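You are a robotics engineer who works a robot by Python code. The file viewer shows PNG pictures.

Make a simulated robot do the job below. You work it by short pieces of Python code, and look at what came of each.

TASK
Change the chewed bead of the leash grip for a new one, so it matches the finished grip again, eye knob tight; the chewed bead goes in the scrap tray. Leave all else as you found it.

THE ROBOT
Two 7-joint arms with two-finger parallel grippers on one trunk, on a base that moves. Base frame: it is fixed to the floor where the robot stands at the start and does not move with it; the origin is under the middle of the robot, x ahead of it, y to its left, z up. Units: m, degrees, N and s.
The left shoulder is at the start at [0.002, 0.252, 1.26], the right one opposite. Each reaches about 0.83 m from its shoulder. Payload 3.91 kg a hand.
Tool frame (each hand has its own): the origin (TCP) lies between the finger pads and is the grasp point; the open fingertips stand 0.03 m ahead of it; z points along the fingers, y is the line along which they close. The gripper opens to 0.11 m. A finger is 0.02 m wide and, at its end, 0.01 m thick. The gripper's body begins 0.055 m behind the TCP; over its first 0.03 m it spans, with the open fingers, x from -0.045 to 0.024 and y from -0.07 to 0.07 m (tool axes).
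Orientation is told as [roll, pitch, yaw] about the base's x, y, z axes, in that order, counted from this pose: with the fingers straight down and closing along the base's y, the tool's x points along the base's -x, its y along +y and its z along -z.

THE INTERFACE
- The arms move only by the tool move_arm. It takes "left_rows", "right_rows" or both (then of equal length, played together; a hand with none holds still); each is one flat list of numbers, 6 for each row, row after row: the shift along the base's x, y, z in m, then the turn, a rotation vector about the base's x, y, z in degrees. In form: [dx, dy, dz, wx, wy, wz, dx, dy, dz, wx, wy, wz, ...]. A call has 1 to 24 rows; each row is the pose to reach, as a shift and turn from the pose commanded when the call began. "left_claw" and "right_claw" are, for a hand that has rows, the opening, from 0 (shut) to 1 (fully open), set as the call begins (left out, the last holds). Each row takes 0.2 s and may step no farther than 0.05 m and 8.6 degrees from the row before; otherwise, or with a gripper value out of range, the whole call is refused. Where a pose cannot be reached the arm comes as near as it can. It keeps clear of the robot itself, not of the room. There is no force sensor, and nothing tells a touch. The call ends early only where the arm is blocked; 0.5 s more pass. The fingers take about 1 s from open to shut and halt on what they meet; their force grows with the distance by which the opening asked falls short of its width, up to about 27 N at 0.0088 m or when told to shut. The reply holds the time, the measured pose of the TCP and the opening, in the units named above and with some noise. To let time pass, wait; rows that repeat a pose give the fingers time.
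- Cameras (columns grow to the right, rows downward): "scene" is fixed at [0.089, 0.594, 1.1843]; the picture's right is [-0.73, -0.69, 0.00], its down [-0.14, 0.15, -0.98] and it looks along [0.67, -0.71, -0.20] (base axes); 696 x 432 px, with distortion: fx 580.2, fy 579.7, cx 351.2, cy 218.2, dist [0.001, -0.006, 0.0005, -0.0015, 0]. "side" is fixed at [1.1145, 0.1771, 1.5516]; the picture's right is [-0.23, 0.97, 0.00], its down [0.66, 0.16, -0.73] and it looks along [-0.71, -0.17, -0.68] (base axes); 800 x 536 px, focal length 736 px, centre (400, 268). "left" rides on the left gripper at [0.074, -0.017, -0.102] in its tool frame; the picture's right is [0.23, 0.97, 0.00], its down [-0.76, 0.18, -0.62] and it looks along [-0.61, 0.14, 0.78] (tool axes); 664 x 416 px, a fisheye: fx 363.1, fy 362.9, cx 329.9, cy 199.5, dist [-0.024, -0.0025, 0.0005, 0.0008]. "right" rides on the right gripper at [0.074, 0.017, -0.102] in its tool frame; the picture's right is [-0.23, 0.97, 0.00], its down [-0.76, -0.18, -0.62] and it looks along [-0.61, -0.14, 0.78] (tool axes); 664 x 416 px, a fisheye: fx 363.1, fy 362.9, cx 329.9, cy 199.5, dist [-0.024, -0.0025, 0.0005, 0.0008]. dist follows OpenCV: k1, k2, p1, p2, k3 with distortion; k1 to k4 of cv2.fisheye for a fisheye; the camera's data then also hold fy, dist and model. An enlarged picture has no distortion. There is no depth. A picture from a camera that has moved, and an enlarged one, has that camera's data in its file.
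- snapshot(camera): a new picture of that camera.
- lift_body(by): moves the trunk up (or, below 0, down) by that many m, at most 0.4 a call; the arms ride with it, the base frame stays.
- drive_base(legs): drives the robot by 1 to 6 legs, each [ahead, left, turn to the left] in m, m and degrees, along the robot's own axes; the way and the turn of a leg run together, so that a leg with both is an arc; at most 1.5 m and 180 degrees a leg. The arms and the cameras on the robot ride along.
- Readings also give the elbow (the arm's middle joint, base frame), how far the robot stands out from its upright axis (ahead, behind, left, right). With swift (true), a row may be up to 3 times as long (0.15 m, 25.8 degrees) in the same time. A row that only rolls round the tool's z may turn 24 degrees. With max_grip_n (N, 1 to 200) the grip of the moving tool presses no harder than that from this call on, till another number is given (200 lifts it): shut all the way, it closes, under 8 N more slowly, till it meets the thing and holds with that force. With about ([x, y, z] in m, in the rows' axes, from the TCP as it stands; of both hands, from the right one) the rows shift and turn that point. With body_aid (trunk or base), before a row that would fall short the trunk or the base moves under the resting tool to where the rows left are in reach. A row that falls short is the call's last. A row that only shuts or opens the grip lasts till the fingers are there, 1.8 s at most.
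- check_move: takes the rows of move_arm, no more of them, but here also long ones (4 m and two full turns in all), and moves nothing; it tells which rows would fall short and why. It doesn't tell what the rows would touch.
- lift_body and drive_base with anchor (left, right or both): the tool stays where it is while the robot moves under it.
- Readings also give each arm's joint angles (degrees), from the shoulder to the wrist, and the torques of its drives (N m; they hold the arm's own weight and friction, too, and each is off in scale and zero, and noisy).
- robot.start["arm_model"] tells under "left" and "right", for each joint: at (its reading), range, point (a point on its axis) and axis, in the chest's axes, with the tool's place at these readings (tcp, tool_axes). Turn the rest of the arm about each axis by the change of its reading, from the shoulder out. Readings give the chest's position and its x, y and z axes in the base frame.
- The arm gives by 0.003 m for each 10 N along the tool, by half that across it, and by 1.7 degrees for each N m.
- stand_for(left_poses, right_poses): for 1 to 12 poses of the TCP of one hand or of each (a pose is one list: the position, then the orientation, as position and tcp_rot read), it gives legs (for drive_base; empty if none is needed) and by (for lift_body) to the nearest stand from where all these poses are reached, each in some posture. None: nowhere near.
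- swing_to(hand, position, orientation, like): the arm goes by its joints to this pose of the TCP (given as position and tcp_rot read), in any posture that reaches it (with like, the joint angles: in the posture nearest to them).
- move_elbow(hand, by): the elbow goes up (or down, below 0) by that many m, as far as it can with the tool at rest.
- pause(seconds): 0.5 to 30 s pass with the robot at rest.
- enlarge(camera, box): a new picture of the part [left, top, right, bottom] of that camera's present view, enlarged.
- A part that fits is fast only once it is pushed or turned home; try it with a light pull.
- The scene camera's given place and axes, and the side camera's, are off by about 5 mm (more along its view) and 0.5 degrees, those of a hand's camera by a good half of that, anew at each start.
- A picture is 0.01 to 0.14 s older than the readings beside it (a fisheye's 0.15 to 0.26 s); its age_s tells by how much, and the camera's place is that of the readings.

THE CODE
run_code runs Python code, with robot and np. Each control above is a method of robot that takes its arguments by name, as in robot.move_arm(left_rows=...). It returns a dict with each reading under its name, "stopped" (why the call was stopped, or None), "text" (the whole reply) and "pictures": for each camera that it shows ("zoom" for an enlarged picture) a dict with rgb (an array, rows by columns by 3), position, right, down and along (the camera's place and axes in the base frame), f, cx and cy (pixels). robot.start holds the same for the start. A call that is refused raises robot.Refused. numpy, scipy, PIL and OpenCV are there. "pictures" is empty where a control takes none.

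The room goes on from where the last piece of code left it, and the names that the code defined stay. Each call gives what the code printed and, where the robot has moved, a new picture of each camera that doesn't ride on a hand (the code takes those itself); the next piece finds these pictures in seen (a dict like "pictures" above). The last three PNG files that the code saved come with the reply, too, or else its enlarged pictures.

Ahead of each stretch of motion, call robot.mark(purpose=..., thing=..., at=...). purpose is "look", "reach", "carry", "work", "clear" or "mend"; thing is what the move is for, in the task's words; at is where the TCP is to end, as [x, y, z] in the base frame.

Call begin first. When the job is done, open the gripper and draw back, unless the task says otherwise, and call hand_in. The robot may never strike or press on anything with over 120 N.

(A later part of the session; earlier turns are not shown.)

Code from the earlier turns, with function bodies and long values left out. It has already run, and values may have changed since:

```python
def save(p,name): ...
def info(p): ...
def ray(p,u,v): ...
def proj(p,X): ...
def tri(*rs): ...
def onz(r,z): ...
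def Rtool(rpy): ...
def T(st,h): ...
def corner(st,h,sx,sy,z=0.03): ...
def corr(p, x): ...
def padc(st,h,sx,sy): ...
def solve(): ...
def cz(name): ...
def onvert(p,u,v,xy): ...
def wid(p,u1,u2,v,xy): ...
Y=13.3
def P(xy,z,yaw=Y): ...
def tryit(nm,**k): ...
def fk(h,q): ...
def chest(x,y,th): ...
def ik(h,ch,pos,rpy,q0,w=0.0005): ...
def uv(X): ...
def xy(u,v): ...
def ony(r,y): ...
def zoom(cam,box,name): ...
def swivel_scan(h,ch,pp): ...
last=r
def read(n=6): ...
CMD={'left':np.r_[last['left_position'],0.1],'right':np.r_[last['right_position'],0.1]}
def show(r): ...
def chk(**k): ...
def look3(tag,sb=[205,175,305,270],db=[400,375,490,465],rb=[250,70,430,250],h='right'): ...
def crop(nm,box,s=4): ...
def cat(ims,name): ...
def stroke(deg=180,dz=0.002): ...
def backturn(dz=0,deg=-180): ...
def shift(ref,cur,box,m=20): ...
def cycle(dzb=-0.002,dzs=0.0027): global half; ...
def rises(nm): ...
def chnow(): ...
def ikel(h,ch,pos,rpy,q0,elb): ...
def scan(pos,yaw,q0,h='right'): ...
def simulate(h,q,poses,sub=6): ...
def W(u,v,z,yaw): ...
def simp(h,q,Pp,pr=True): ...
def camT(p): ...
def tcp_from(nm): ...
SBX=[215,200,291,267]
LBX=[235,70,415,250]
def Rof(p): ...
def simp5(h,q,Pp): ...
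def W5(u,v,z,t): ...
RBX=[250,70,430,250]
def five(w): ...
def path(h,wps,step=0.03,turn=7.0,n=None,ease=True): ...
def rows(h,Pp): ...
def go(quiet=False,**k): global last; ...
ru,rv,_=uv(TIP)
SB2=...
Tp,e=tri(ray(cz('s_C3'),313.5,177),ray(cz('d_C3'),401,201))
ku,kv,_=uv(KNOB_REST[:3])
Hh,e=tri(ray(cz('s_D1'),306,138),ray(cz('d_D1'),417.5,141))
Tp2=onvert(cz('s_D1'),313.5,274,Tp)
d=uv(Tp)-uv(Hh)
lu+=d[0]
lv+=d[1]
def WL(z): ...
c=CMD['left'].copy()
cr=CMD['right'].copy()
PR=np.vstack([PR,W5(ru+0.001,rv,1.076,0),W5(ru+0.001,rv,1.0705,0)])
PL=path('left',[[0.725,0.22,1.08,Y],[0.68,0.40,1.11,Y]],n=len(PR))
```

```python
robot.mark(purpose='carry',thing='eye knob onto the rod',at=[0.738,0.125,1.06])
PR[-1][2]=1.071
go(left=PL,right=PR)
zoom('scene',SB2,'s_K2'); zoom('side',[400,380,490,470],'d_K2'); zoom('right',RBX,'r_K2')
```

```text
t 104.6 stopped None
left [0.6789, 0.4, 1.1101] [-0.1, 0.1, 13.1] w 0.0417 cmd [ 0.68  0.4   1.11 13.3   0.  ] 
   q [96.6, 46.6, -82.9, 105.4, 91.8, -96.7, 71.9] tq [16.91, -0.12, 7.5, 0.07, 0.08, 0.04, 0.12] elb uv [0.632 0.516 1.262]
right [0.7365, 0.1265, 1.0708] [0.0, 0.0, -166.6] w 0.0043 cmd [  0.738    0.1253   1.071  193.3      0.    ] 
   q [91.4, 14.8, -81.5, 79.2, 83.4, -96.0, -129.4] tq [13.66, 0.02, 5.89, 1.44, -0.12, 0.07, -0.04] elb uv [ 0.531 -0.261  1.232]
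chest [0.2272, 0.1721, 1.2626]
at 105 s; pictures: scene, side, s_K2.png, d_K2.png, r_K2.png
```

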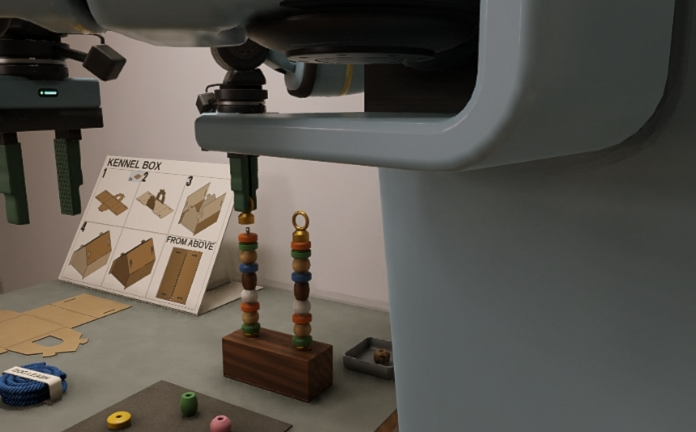

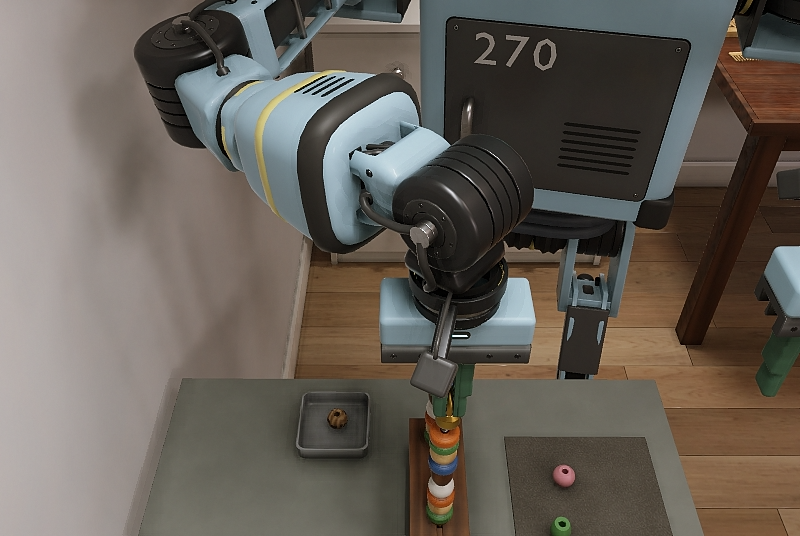

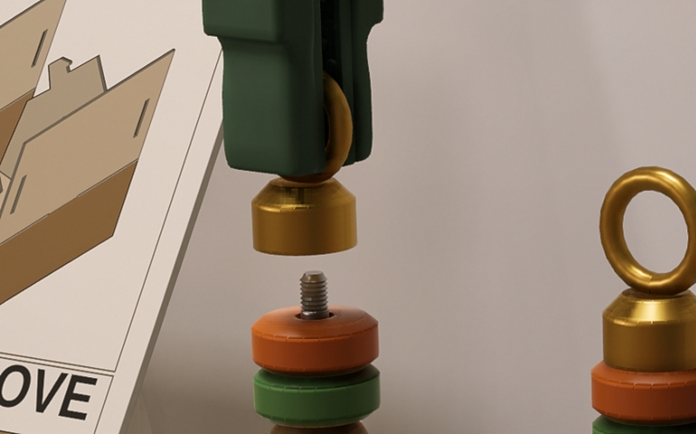

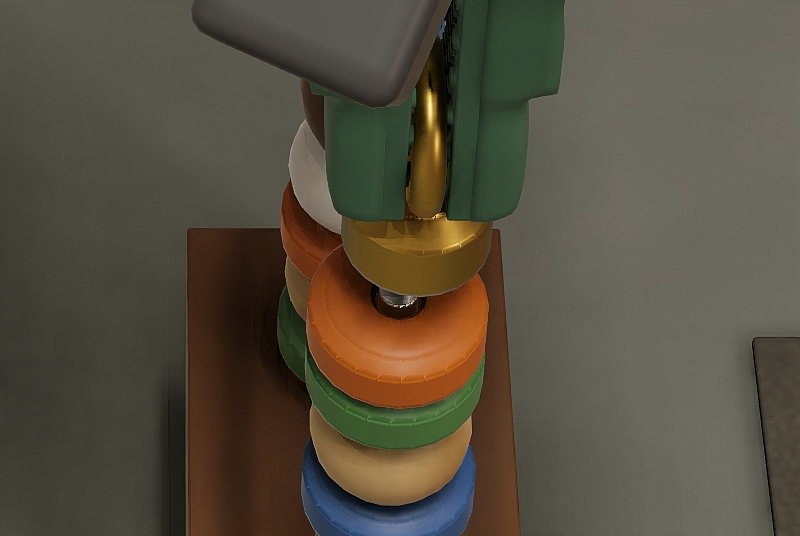

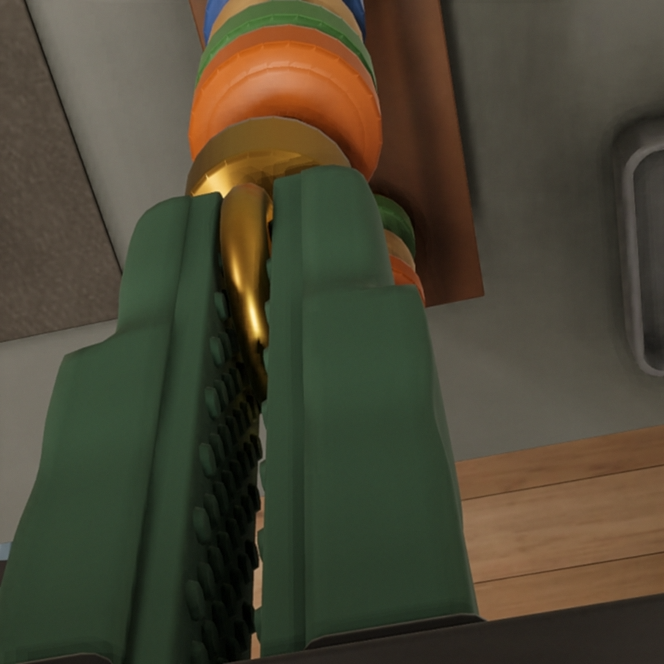

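```python
Kb,e=tri(ray(cz('s_K2'),305,244),ray(cz('d_K2'),415.5,235)); print('knob bottom',uv(Kb),e, 'tip',uv(Tp))
d=uv(Tp)-uv(Kb); print(d)
su,sv,_=uv(CMD['right'][:3]); su+=d[0]; sv+=d[1]
print(su,sv,ru,rv)
if np.hypot(*d[:2])<0.004:
    go(right=[W5(su,sv,z,0) for z in (1.070,1.0675,1.064)])
    zoom('scene',SB2,'s_K3'); zoom('side',[400,380,490,470],'d_K3')
```

```text
knob bottom [ 0.7466 -0.0461  1.0251] [6.023663936077948e-05, 6.023663936059162e-05] tip [ 0.7462 -0.0479  1.0182]
[-0.0004 -0.0018 -0.0069]
0.7466455450207367 -0.049694619623889616 0.7460632827838308 -0.047849008684341714
t 105.5 stopped None
left [0.6792, 0.4001, 1.1097] [-0.1, 0.1, 13.2] w 0.0417 cmd [ 0.68  0.4   1.11 13.3   0.  ] 
   q [96.6, 46.6, -82.9, 105.3, 91.8, -96.7, 71.9] tq [16.42, -0.18, 7.4, -0.65, 0.0, -0.01, 0.09] elb uv [0.632 0.516 1.262]
right [0.737, 0.1234, 1.0636] [0.0, 0.0, -166.6] w 0.0043 cmd [  0.7381   0.1234   1.064  193.3      0.    ] 
   q [90.7, 15.2, -81.8, 79.6, 82.9, -95.4, -129.5] tq [14.15, 0.02, 5.94, 1.49, -0.15, 0.03, 0.06] elb uv [ 0.53  -0.264  1.228]
chest [0.2273, 0.1722, 1.2626]
at 106 s; pictures: scene, side, s_K3.png, d_K3.png
```

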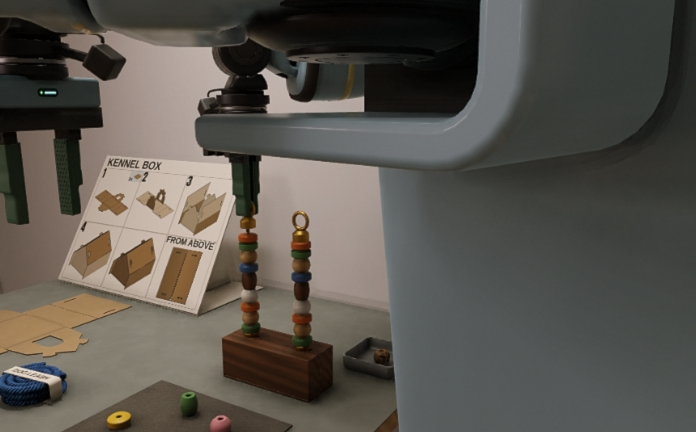

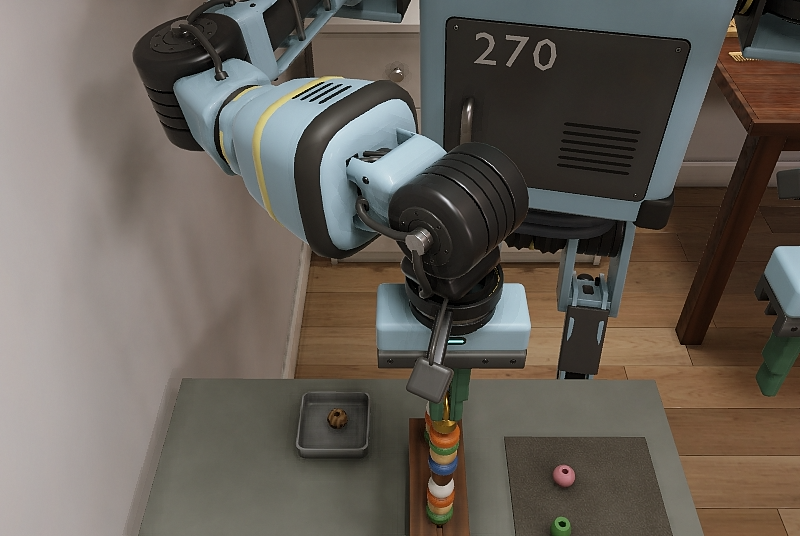

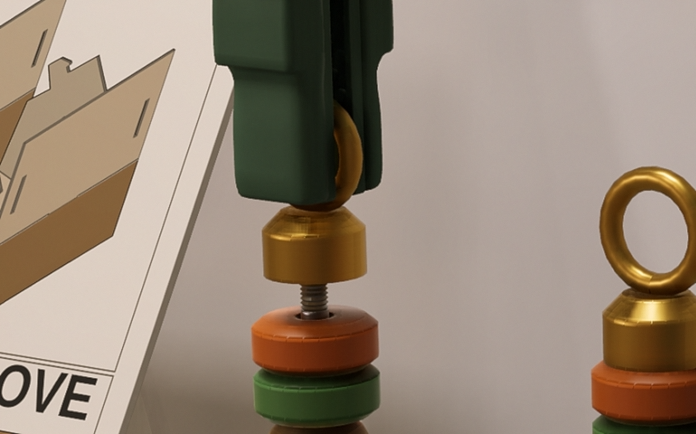

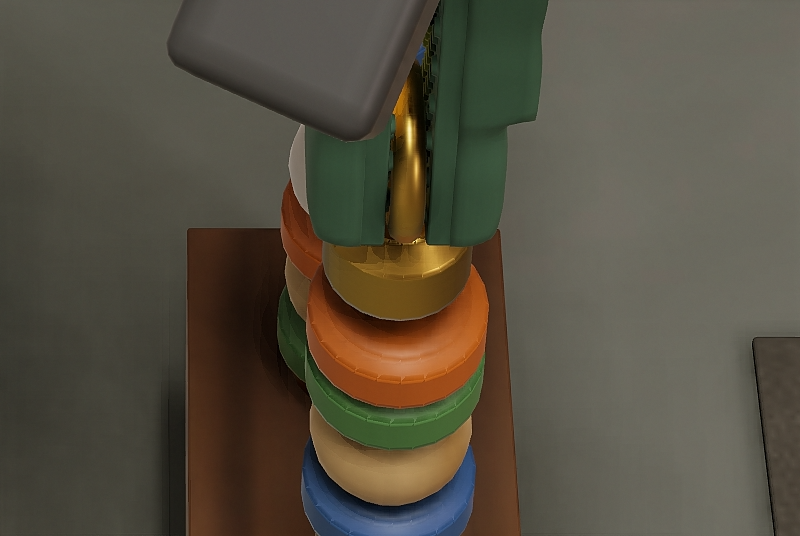

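```python
sv+=0.0007
go(right=[W5(su,sv,z,0) for z in (1.061,1.058,1.0565)])
zoom('scene',[205,175,305,270],'s_K4'); rises('s_K4')
zoom('scene',SB2,'s_K4z')
cat([crop(n,(260,130,370,430),3) for n in ('s_o8','s_K4')],'cmp.png')
```

```text
t 106.4 stopped None
left [0.6786, 0.4001, 1.1099] [-0.1, 0.1, 13.2] w 0.0417 cmd [ 0.68  0.4   1.11 13.3   0.  ] 
   q [96.5, 46.6, -82.9, 105.3, 91.8, -96.7, 71.9] tq [16.34, -1.04, 6.99, -1.07, -0.04, 0.08, 0.07] elb uv [0.632 0.516 1.262]
right [0.7384, 0.1247, 1.0596] [0.0, 0.1, -166.6] w 0.0043 cmd [  0.7379   0.1241   1.0565 193.3      0.    ] 
   q [90.2, 15.0, -81.9, 79.1, 82.4, -95.0, -129.7] tq [11.71, -1.51, 4.55, 0.96, -0.14, 0.05, 0.04] elb uv [ 0.53  -0.268  1.229]
chest [0.2254, 0.1729, 1.2625]
s_K4 discs dx,up mm [-0.38  0.61] 0.992 knob [-0.46  3.82] 0.937
at 106 s; pictures: scene, side, s_K4.png, s_K4z.png, cmp.png
```

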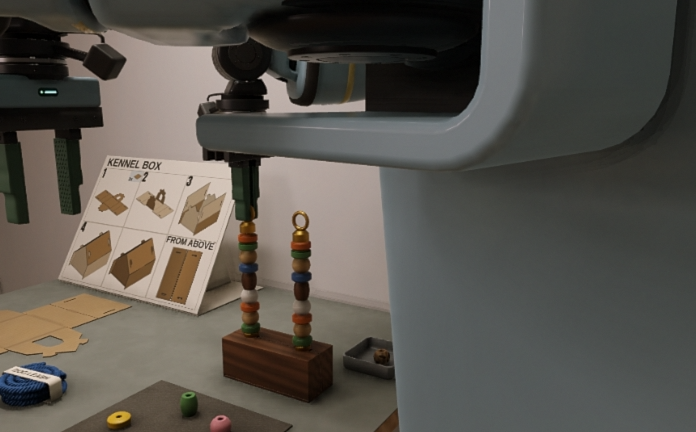

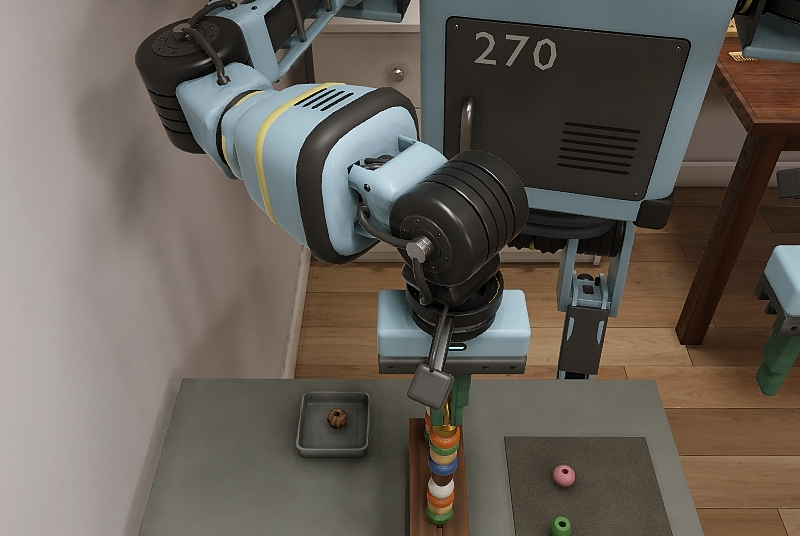

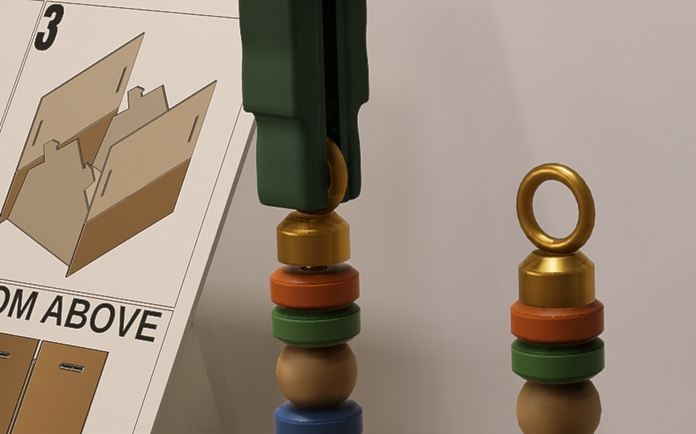

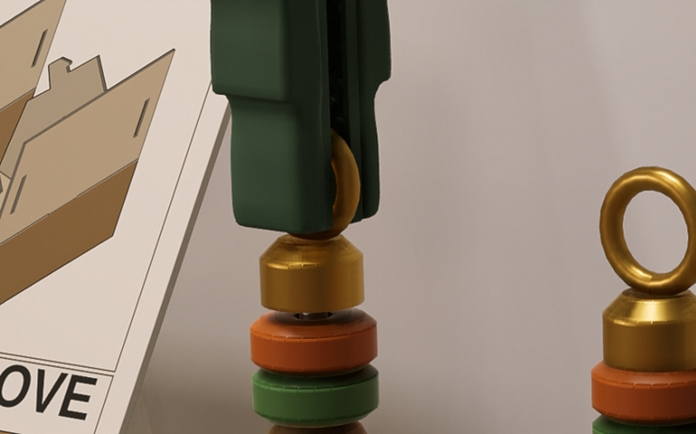

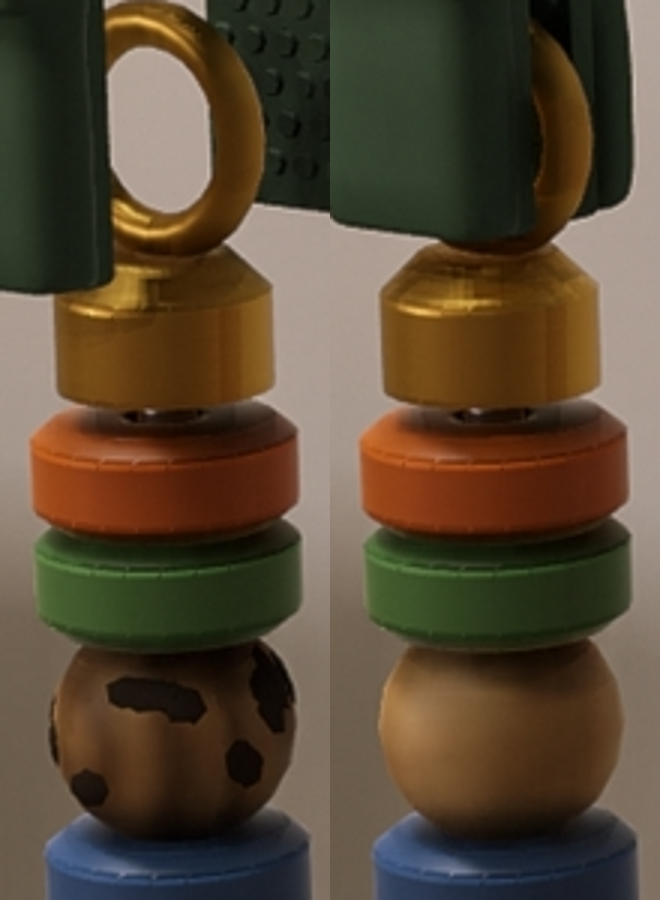

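```python
robot.mark(purpose='work',thing='eye knob: screw on tight',at=[0.737,0.125,1.054])
def turn(deg,to,claw,grip_row=True):
    c=CMD['right'].copy(); n=int(np.ceil(abs(deg)/23)); f=np.arange(1,n+1)/n
    d=np.r_[np.array(to)-c[:3],deg,0]
    return go(right=([c.copy()] if grip_row else [])+[c+d*t for t in f],right_claw=claw,quiet=True)
def tq(): return last['right_joint torques']
turn(-180,[0.7366,0.1249,1.056],0.0,grip_row=False); print(last['right_position'],tq(),last['right_gripper_width'])
zoom('scene',[205,175,305,270],'s_t1'); rises('s_t1')
turn(180,[0.7371,0.125,1.0575],0.33)
zoom('scene',[205,175,305,270],'s_u1'); rises('s_u1')
cat([crop(n,(260,110,370,330),3) for n in ('s_o8','s_o7','s_t1','s_u1')],'cmp.png')
```

```text
[0.7368, 0.1261, 1.0604] [11.24, 0.04, 4.63, 1.94, 0.19, 0.27, 0.04] 0.0043
s_t1 discs dx,up mm [-0.61  0.38] 0.992 knob [-0.76  3.05] 0.935
s_u1 discs dx,up mm [-0.3   0.61] 0.993 knob [-0.23  3.2 ] 0.921
at 111 s; pictures: scene, side, s_t1.png, s_u1.png, cmp.png
```

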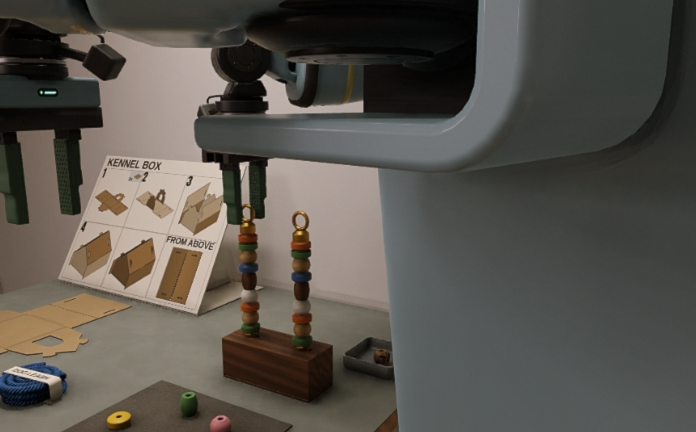

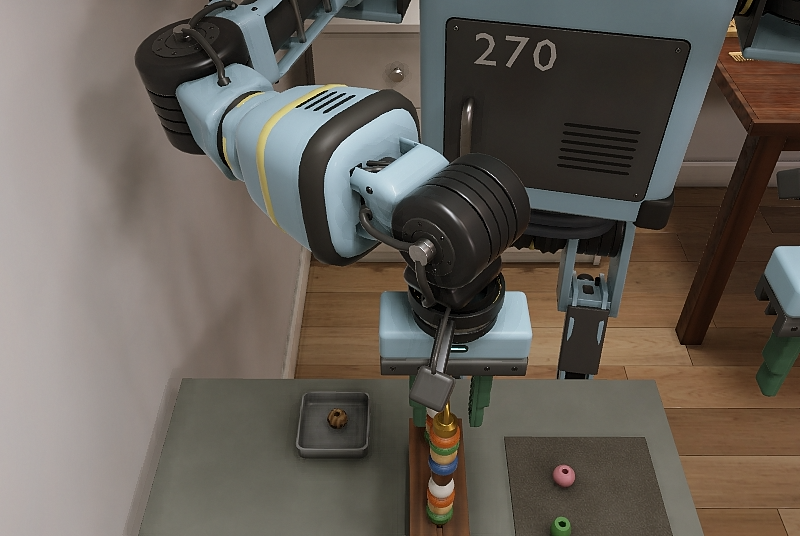

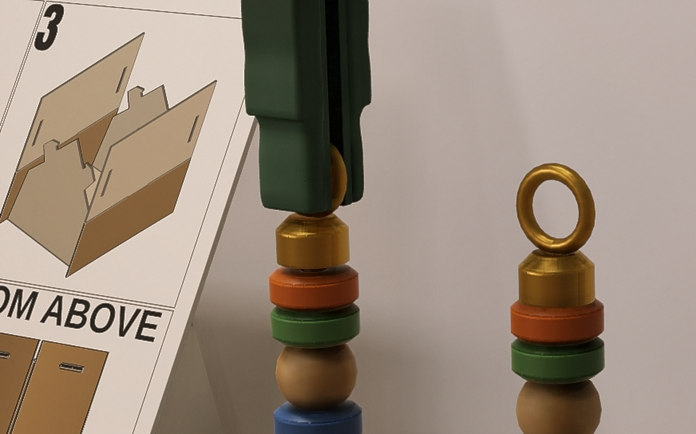

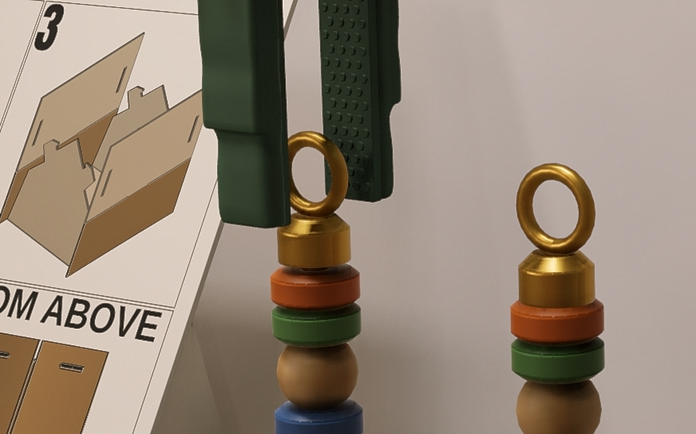

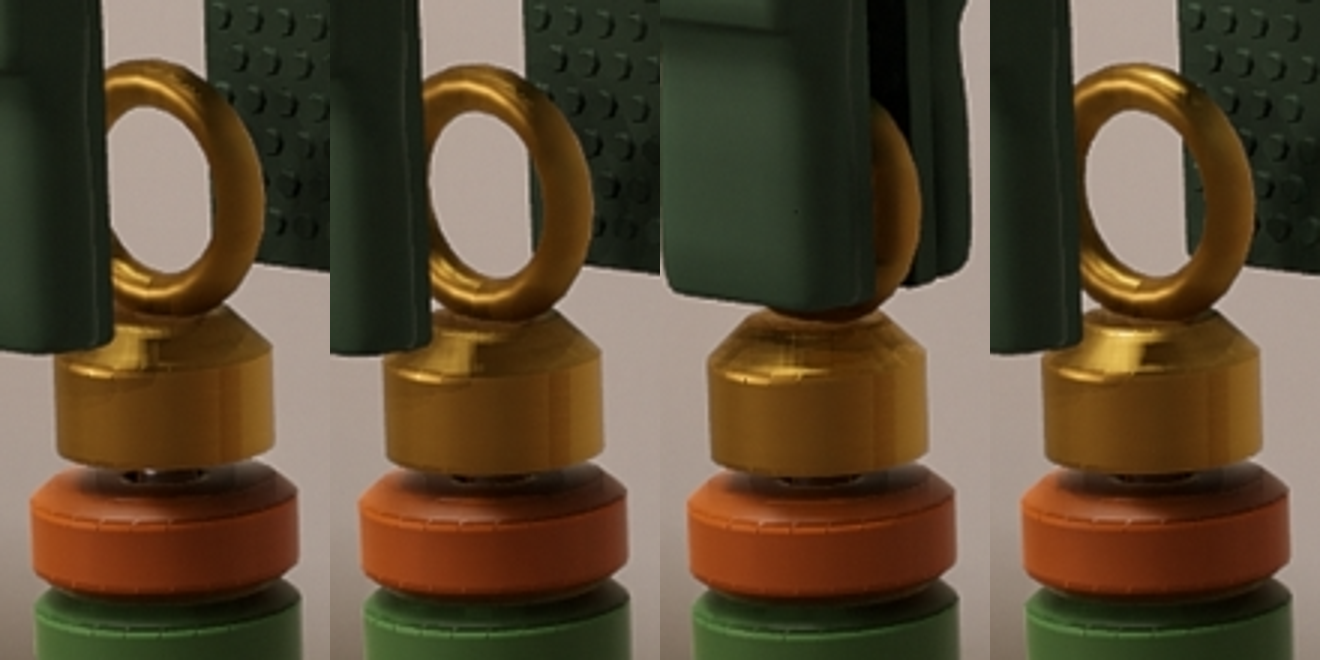

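```python
nh=1
def ringtop(nm):
    d,v=shift('s_h5',nm,(300,136,350,200),m=20); return round(-d[1]*.305+0.35,2),v
for i in range(5):
    z=CMD['right'][2]
    turn(-180,[0.7371,0.125,z-0.0009],0.0); nh+=1
    t7=tq()[6]; print(nh,last['right_position'],tq(),last['right_gripper_width'],last['right_tcp_rot'])
    if last['stopped'] or abs(t7-0.04)>0.2: print('tight?'); break
    turn(180,[0.7371,0.125,z-0.0005],0.33)
    zoom('scene',[205,175,305,270],'s_u%d'%nh); rises('s_u%d'%nh); print(ringtop('s_u%d'%nh))
```

```text
2 [0.7357, 0.1266, 1.0585] [12.54, -0.77, 5.04, 2.04, 0.18, -0.01, 0.11] 0.0047 [0.0, 0.0, 13.2]
s_u2 discs dx,up mm [-0.08  0.61] 0.993 knob [-0.08  2.6 ] 0.898
(np.float64(3.1), 0.945)
3 [0.7357, 0.1266, 1.0576] [14.2, -0.97, 5.81, 2.03, -0.04, -0.12, 0.03] 0.0044 [-0.1, -0.2, 13.1]
s_u3 discs dx,up mm [-0.15  0.61] 0.993 knob [0.   2.37] 0.903
(np.float64(2.56), 0.948)
4 [0.7362, 0.1253, 1.0567] [12.52, -0.55, 5.31, 1.88, 0.02, 0.06, -0.02] 0.0046 [-0.2, 0.0, 13.3]
s_u4 discs dx,up mm [-0.08  0.61] 0.993 knob [0.   1.83] 0.914
(np.float64(2.1), 0.943)
5 [0.7379, 0.1251, 1.0567] [12.72, -1.51, 5.45, 1.98, -0.11, -0.11, 0.08] 0.0044 [0.1, -0.1, 13.1]
s_u5 discs dx,up mm [-0.08  0.53] 0.993 knob [0.15 1.22] 0.879
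(np.float64(1.65), 0.931)
6 [0.7365, 0.1258, 1.0544] [13.7, -1.67, 5.72, 2.23, 0.11, 0.03, -0.08] 0.0049 [-0.1, -0.1, 13.0]
s_u6 discs dx,up mm [-0.15  0.53] 0.993 knob [0.15 0.77] 0.866
(np.float64(1.04), 0.945)
at 139 s; pictures: scene, side, s_u4.png, s_u5.png, s_u6.png
```

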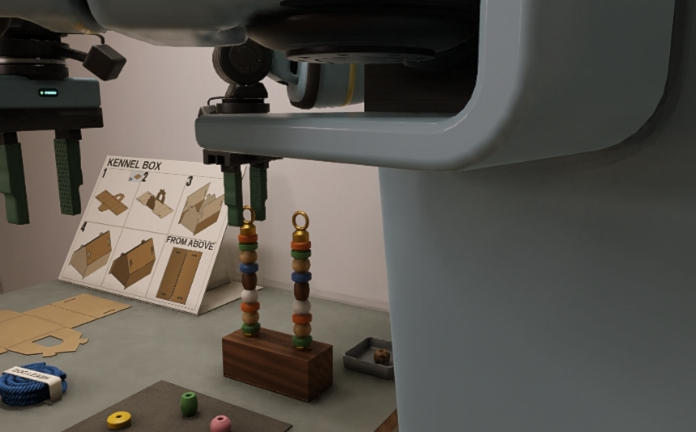

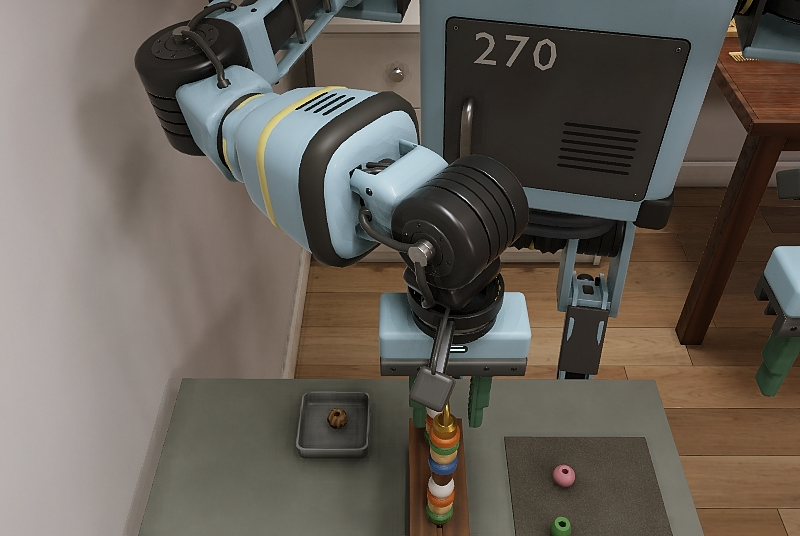

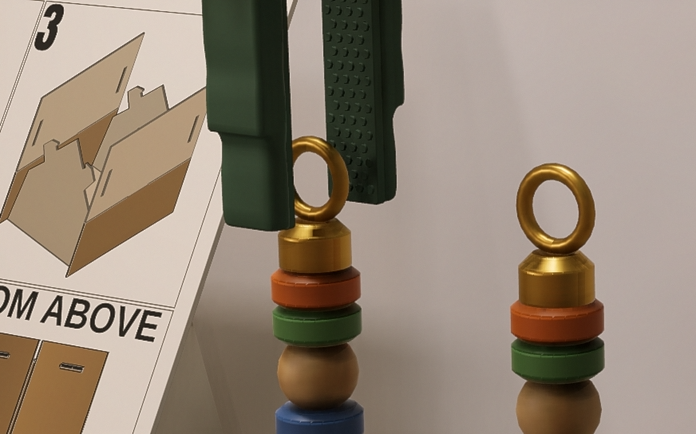

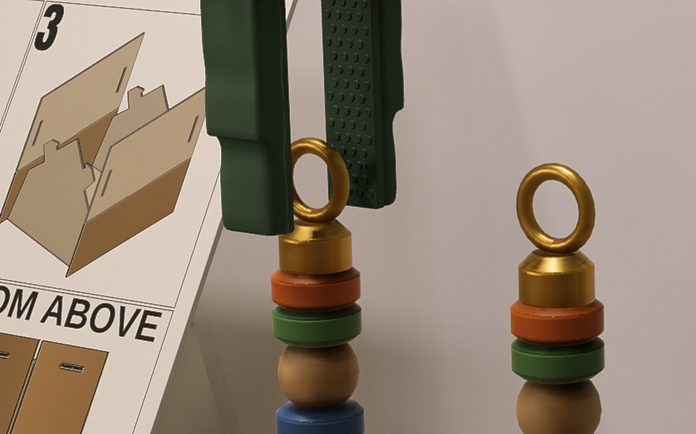

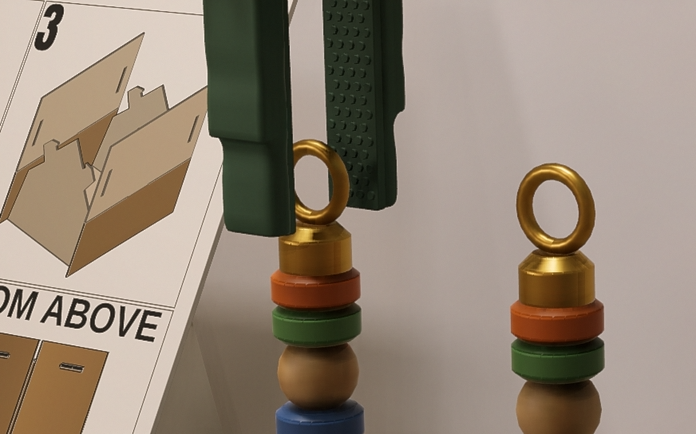

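```python
z=CMD['right'][2]
turn(-180,[0.7371,0.125,z-0.0008],0.0); nh+=1
print(nh,last['right_position'],tq(),last['right_gripper_width'],last['right_tcp_rot'])
zoom('scene',[205,175,305,270],'s_t7'); rises('s_t7'); zoom('side',[390,400,500,536],'d_blk3')
```

```text
7 [0.7371, 0.1255, 1.0544] [13.58, -1.14, 6.1, 1.88, 0.37, 0.16, 0.0] 0.0047 [-0.1, 0.0, 13.5]
s_t7 discs dx,up mm [-0.23  0.08] 0.993 knob [-0.08  0.08] 0.905
at 141 s; pictures: scene, side, s_t7.png, d_blk3.png
```

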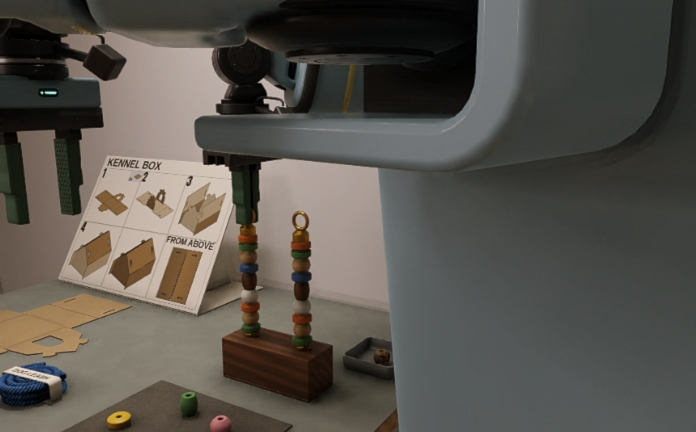

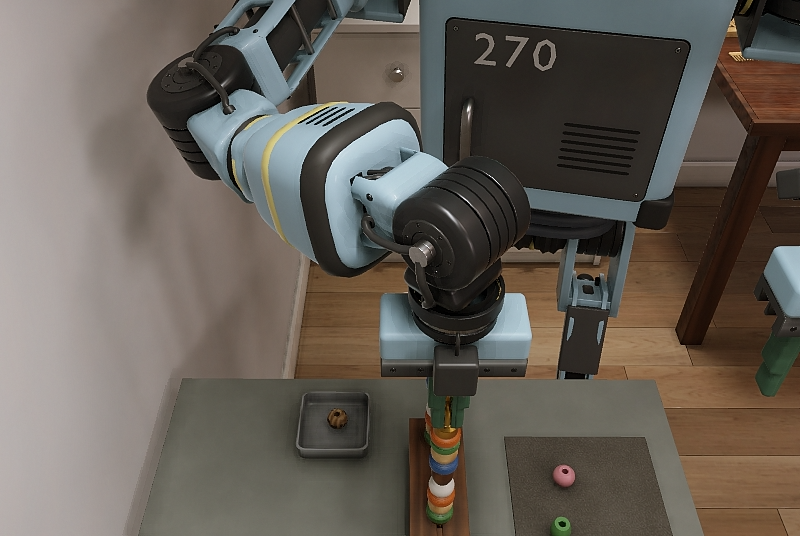

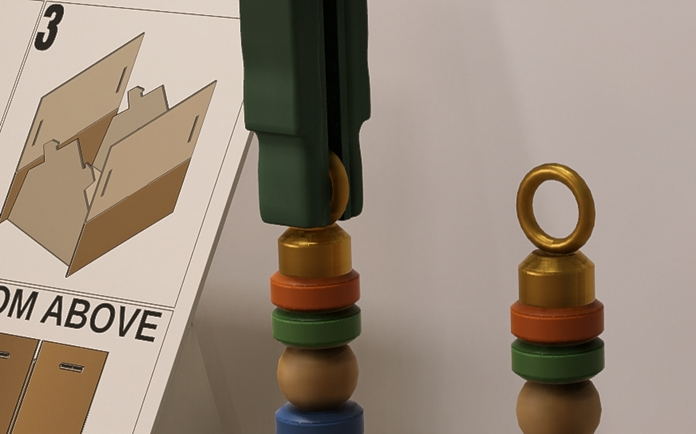

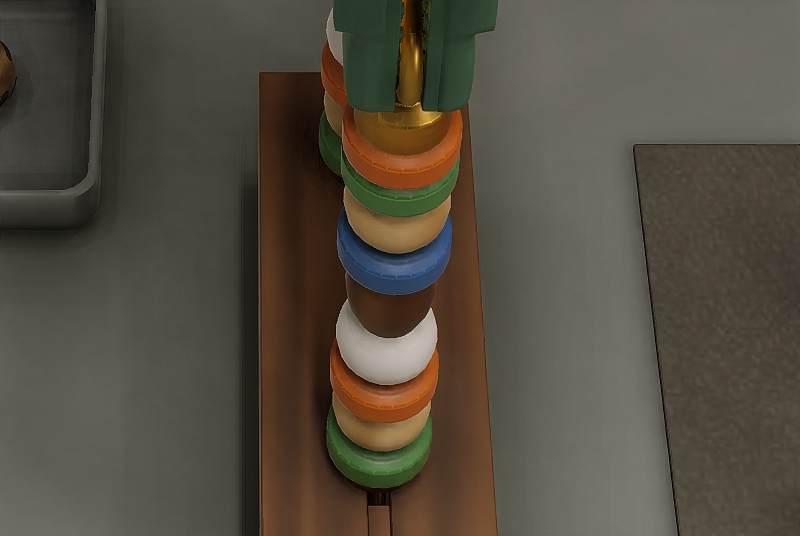

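```python
z=CMD['right'][2]
turn(180,[0.7371,0.125,z],0.33)
zoom('scene',[205,175,305,270],'s_u7'); rises('s_u7'); print(ringtop('s_u7'))
def rep(): print('yaw cmd',round(CMD['right'][3],1),'read',last['right_tcp_rot'],last['right_position'],'tq',tq(),'w',last['right_gripper_width'],last['stopped'])
turn(-110,[0.7371,0.125,z-0.0003],0.0); rep()
for dg in (-35,-20,-15):
    if abs(tq()[6]-0.04)>0.28 or last['right_gripper_width']>0.006: break
    c=CMD['right'].copy(); go(right=[c+[0,0,0,dg*t,0] for t in (0.55,1)],quiet=True); rep()
zoom('scene',[205,175,305,270],'s_t8'); rises('s_t8'); zoom('side',[390,400,500,536],'d_blk4')
```

```text
s_u7 discs dx,up mm [-0.08  0.3 ] 0.993 knob [0.23 0.31] 0.864
(np.float64(0.5), 0.955)
yaw cmd 83.3 read [0.0, 0.1, 83.1] [0.7364, 0.1253, 1.0541] tq [14.08, -1.45, 5.87, 1.25, 0.03, -0.14, 0.14] w 0.0046 None
yaw cmd 48.3 read [-0.3, 0.0, 48.4] [0.7362, 0.1255, 1.054] tq [12.93, -1.87, 5.41, 2.22, 0.16, -0.03, 0.19] w 0.0046 None
yaw cmd 28.3 read [-0.2, -0.1, 28.6] [0.736, 0.1253, 1.0539] tq [13.44, -1.0, 5.6, 1.76, 0.05, -0.04, 0.18] w 0.0046 None
yaw cmd 13.3 read [-0.1, -0.2, 13.6] [0.7361, 0.125, 1.0539] tq [13.45, -1.65, 6.11, 1.75, -0.11, -0.04, 0.27] w 0.0046 None
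s_t8 discs dx,up mm [ 0. -0.] 0.995 knob [ 0.3  -0.15] 0.902
at 148 s; pictures: scene, side, s_u7.png, s_t8.png, d_blk4.png
```

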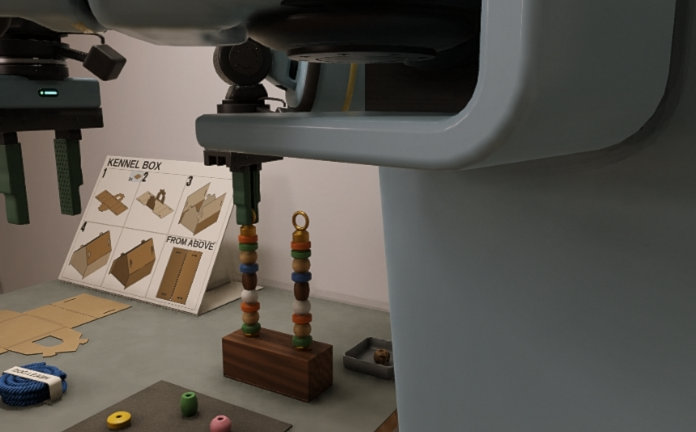

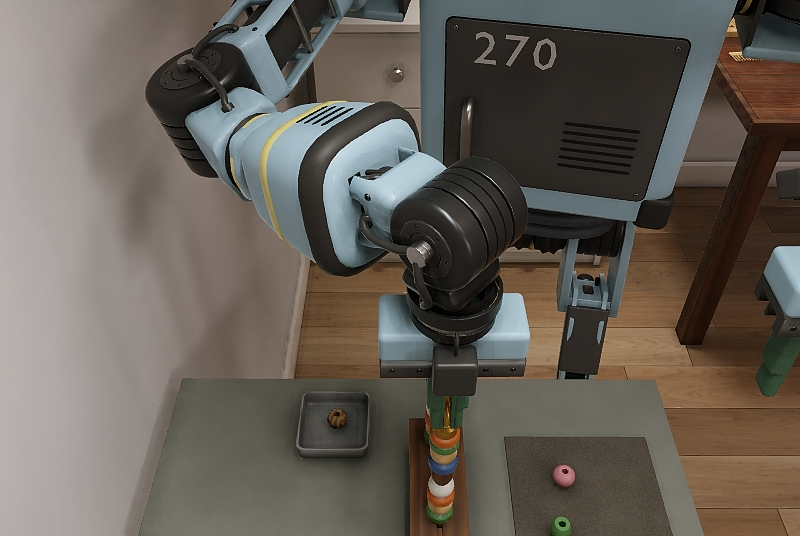

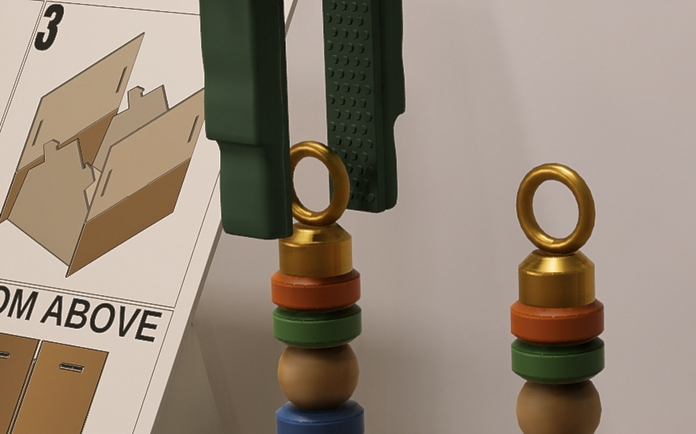

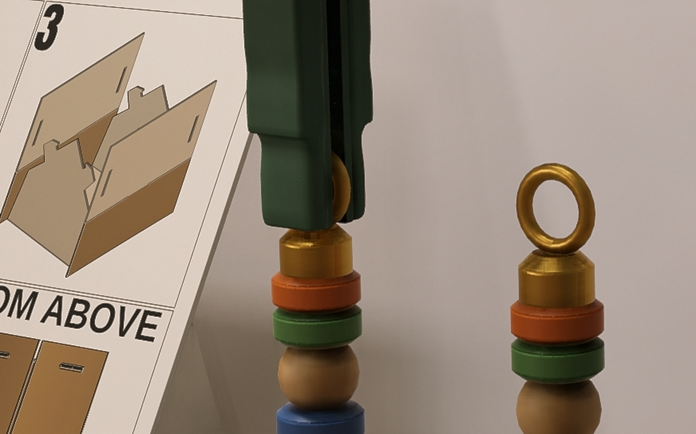

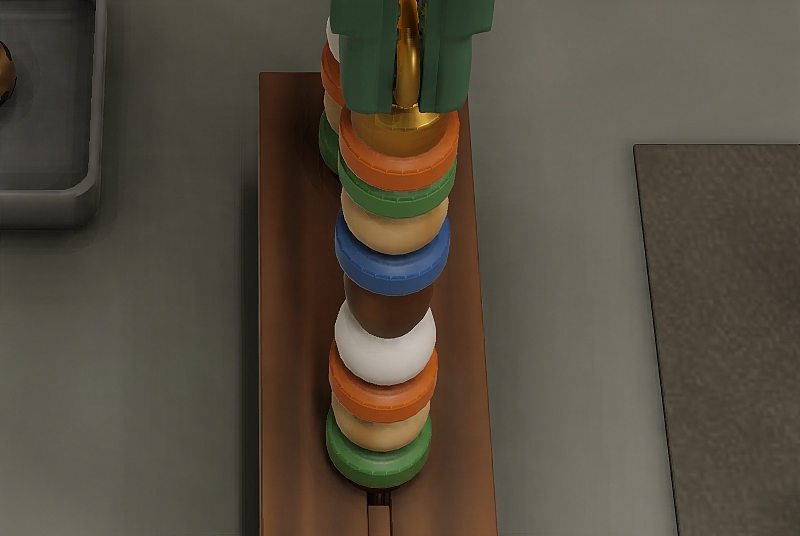

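```python
for dg in (-8,-8):
    c=CMD['right'].copy(); go(right=[c+[0,0,0,dg*t,0] for t in (0.55,1)],quiet=True); rep()
    if abs(tq()[6]-0.04)>0.30 or last['right_gripper_width']>0.0055: break
zoom('scene',[205,175,305,270],'s_t9'); rises('s_t9'); zoom('side',[390,400,500,536],'d_blk5'); zoom('right',RBX,'r_t9')
```

```text
yaw cmd 5.3 read [0.0, -0.1, 5.6] [0.7362, 0.1251, 1.0539] tq [13.39, -1.4, 6.19, 1.72, 0.07, -0.09, 0.23] w 0.0046 None
yaw cmd -2.7 read [0.0, -0.1, -2.1] [0.7362, 0.125, 1.0539] tq [13.59, -1.74, 5.66, 1.93, 0.0, -0.12, 0.28] w 0.0046 None
s_t9 discs dx,up mm [ 0.08 -0.  ] 0.994 knob [ 0.23 -0.15] 0.912
at 150 s; pictures: scene, side, s_t9.png, d_blk5.png, r_t9.png
```

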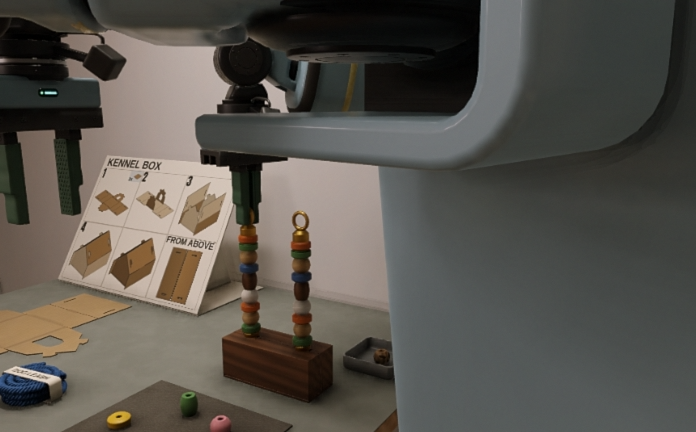

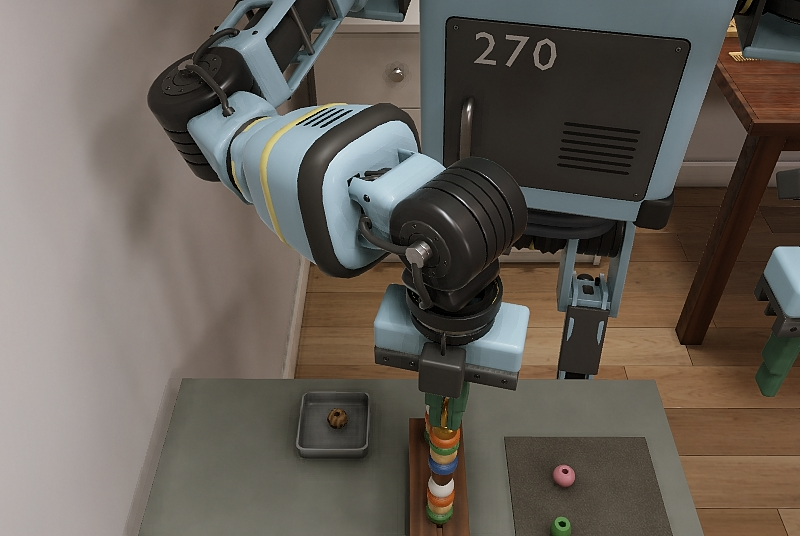

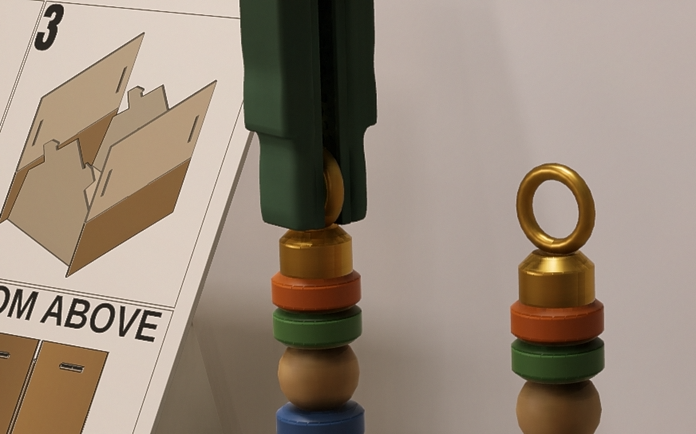

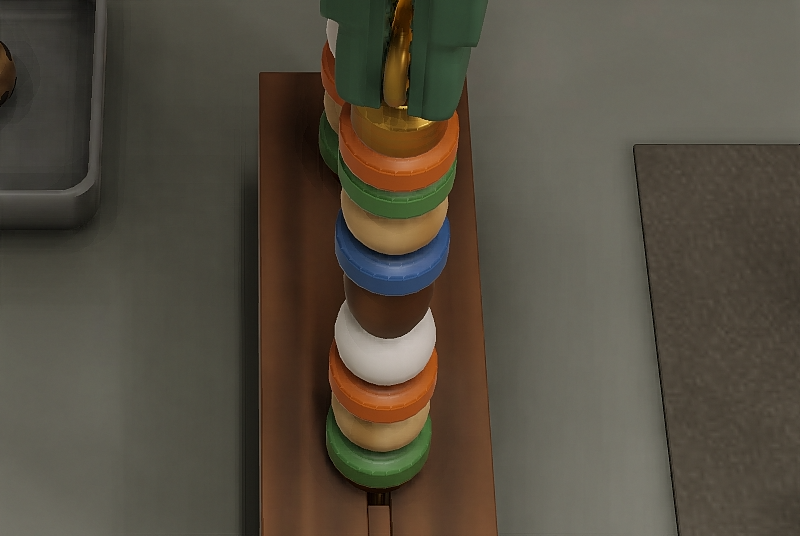

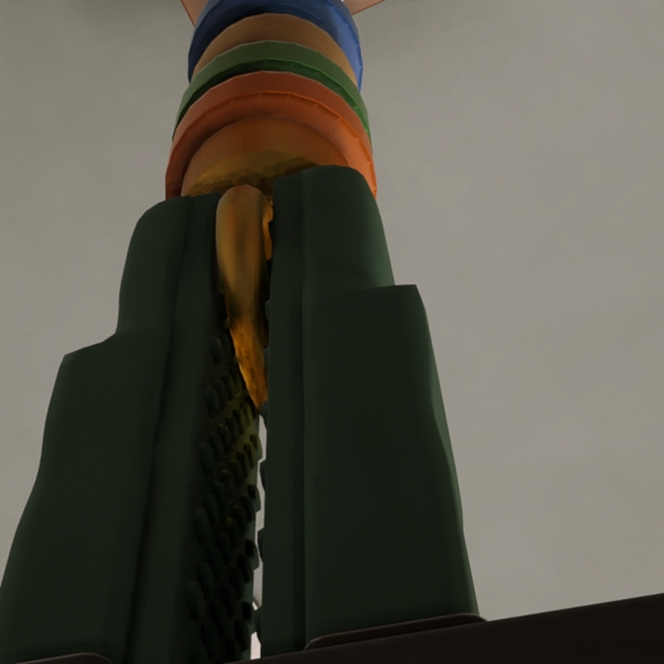

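```python
c=CMD['right'].copy()
robot.mark(purpose='clear',thing='eye knob',at=[0.70,0.115,1.16])
PE=path('right',[c+[0,0,0.04,0,0],[0.70,0.115,1.16,c[3],0]],step=0.03)
simp5('right',last['right_joint angles'],PE)
go(right=np.vstack([c,PE]),right_claw=0.6)
zoom('scene',[205,195,345,400],'s_end'); zoom('scene',[205,175,305,270],'s_end2'); rises('s_end2'); print(ringtop('s_end2'))
zoom('side',[280,330,700,536],'d_end')
```

```text
[ 0.746 -0.048  1.073] [-3.  0.] [  85.   14.  -72.   79.   76. -102.   65.] [ 0.527 -0.258  1.204]
[ 0.746 -0.048  1.098] [-3.  0.] [  88.   13.  -71.   79.   78. -105.   66.] [ 0.53  -0.257  1.217]
[ 0.738 -0.048  1.123] [-3.  0.] [  89.   14.  -70.   81.   80. -107.   67.] [ 0.53  -0.26   1.228]
[ 0.722 -0.049  1.145] [-3.  0.] [  91.   15.  -68.   85.   82. -110.   70.] [ 0.528 -0.267  1.236]
[ 0.708 -0.049  1.16 ] [-3.  0.] [  91.   16.  -67.   88.   84. -111.   73.] [ 0.525 -0.273  1.241]
t 151.9 stopped None
left [0.6799, 0.4013, 1.1089] [-0.1, 0.2, 13.2] w 0.0417 cmd [ 0.68  0.4   1.11 13.3   0.  ] 
   q [96.5, 46.5, -83.0, 105.3, 91.8, -96.6, 71.9] tq [17.5, -0.01, 7.87, 0.12, 0.07, -0.03, 0.12] elb uv [0.631 0.515 1.262]
right [0.6998, 0.1167, 1.159] [0.1, -0.3, -2.7] w 0.066 cmd [ 0.7    0.115  1.16  -2.7    0.   ] 
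   q [99.1, 18.5, -78.0, 88.8, 91.8, -102.7, 73.4] tq [13.33, 0.19, 6.17, 0.57, 0.07, -0.1, -0.03] elb uv [ 0.521 -0.282  1.279]
chest [0.2265, 0.1728, 1.2619]
s_end2 discs dx,up mm [0.   0.08] 0.994 knob [ 0.3  -2.89] 0.667
(np.float64(-3.54), 0.263)
at 152 s; pictures: scene, side, s_end.png, s_end2.png, d_end.png
```

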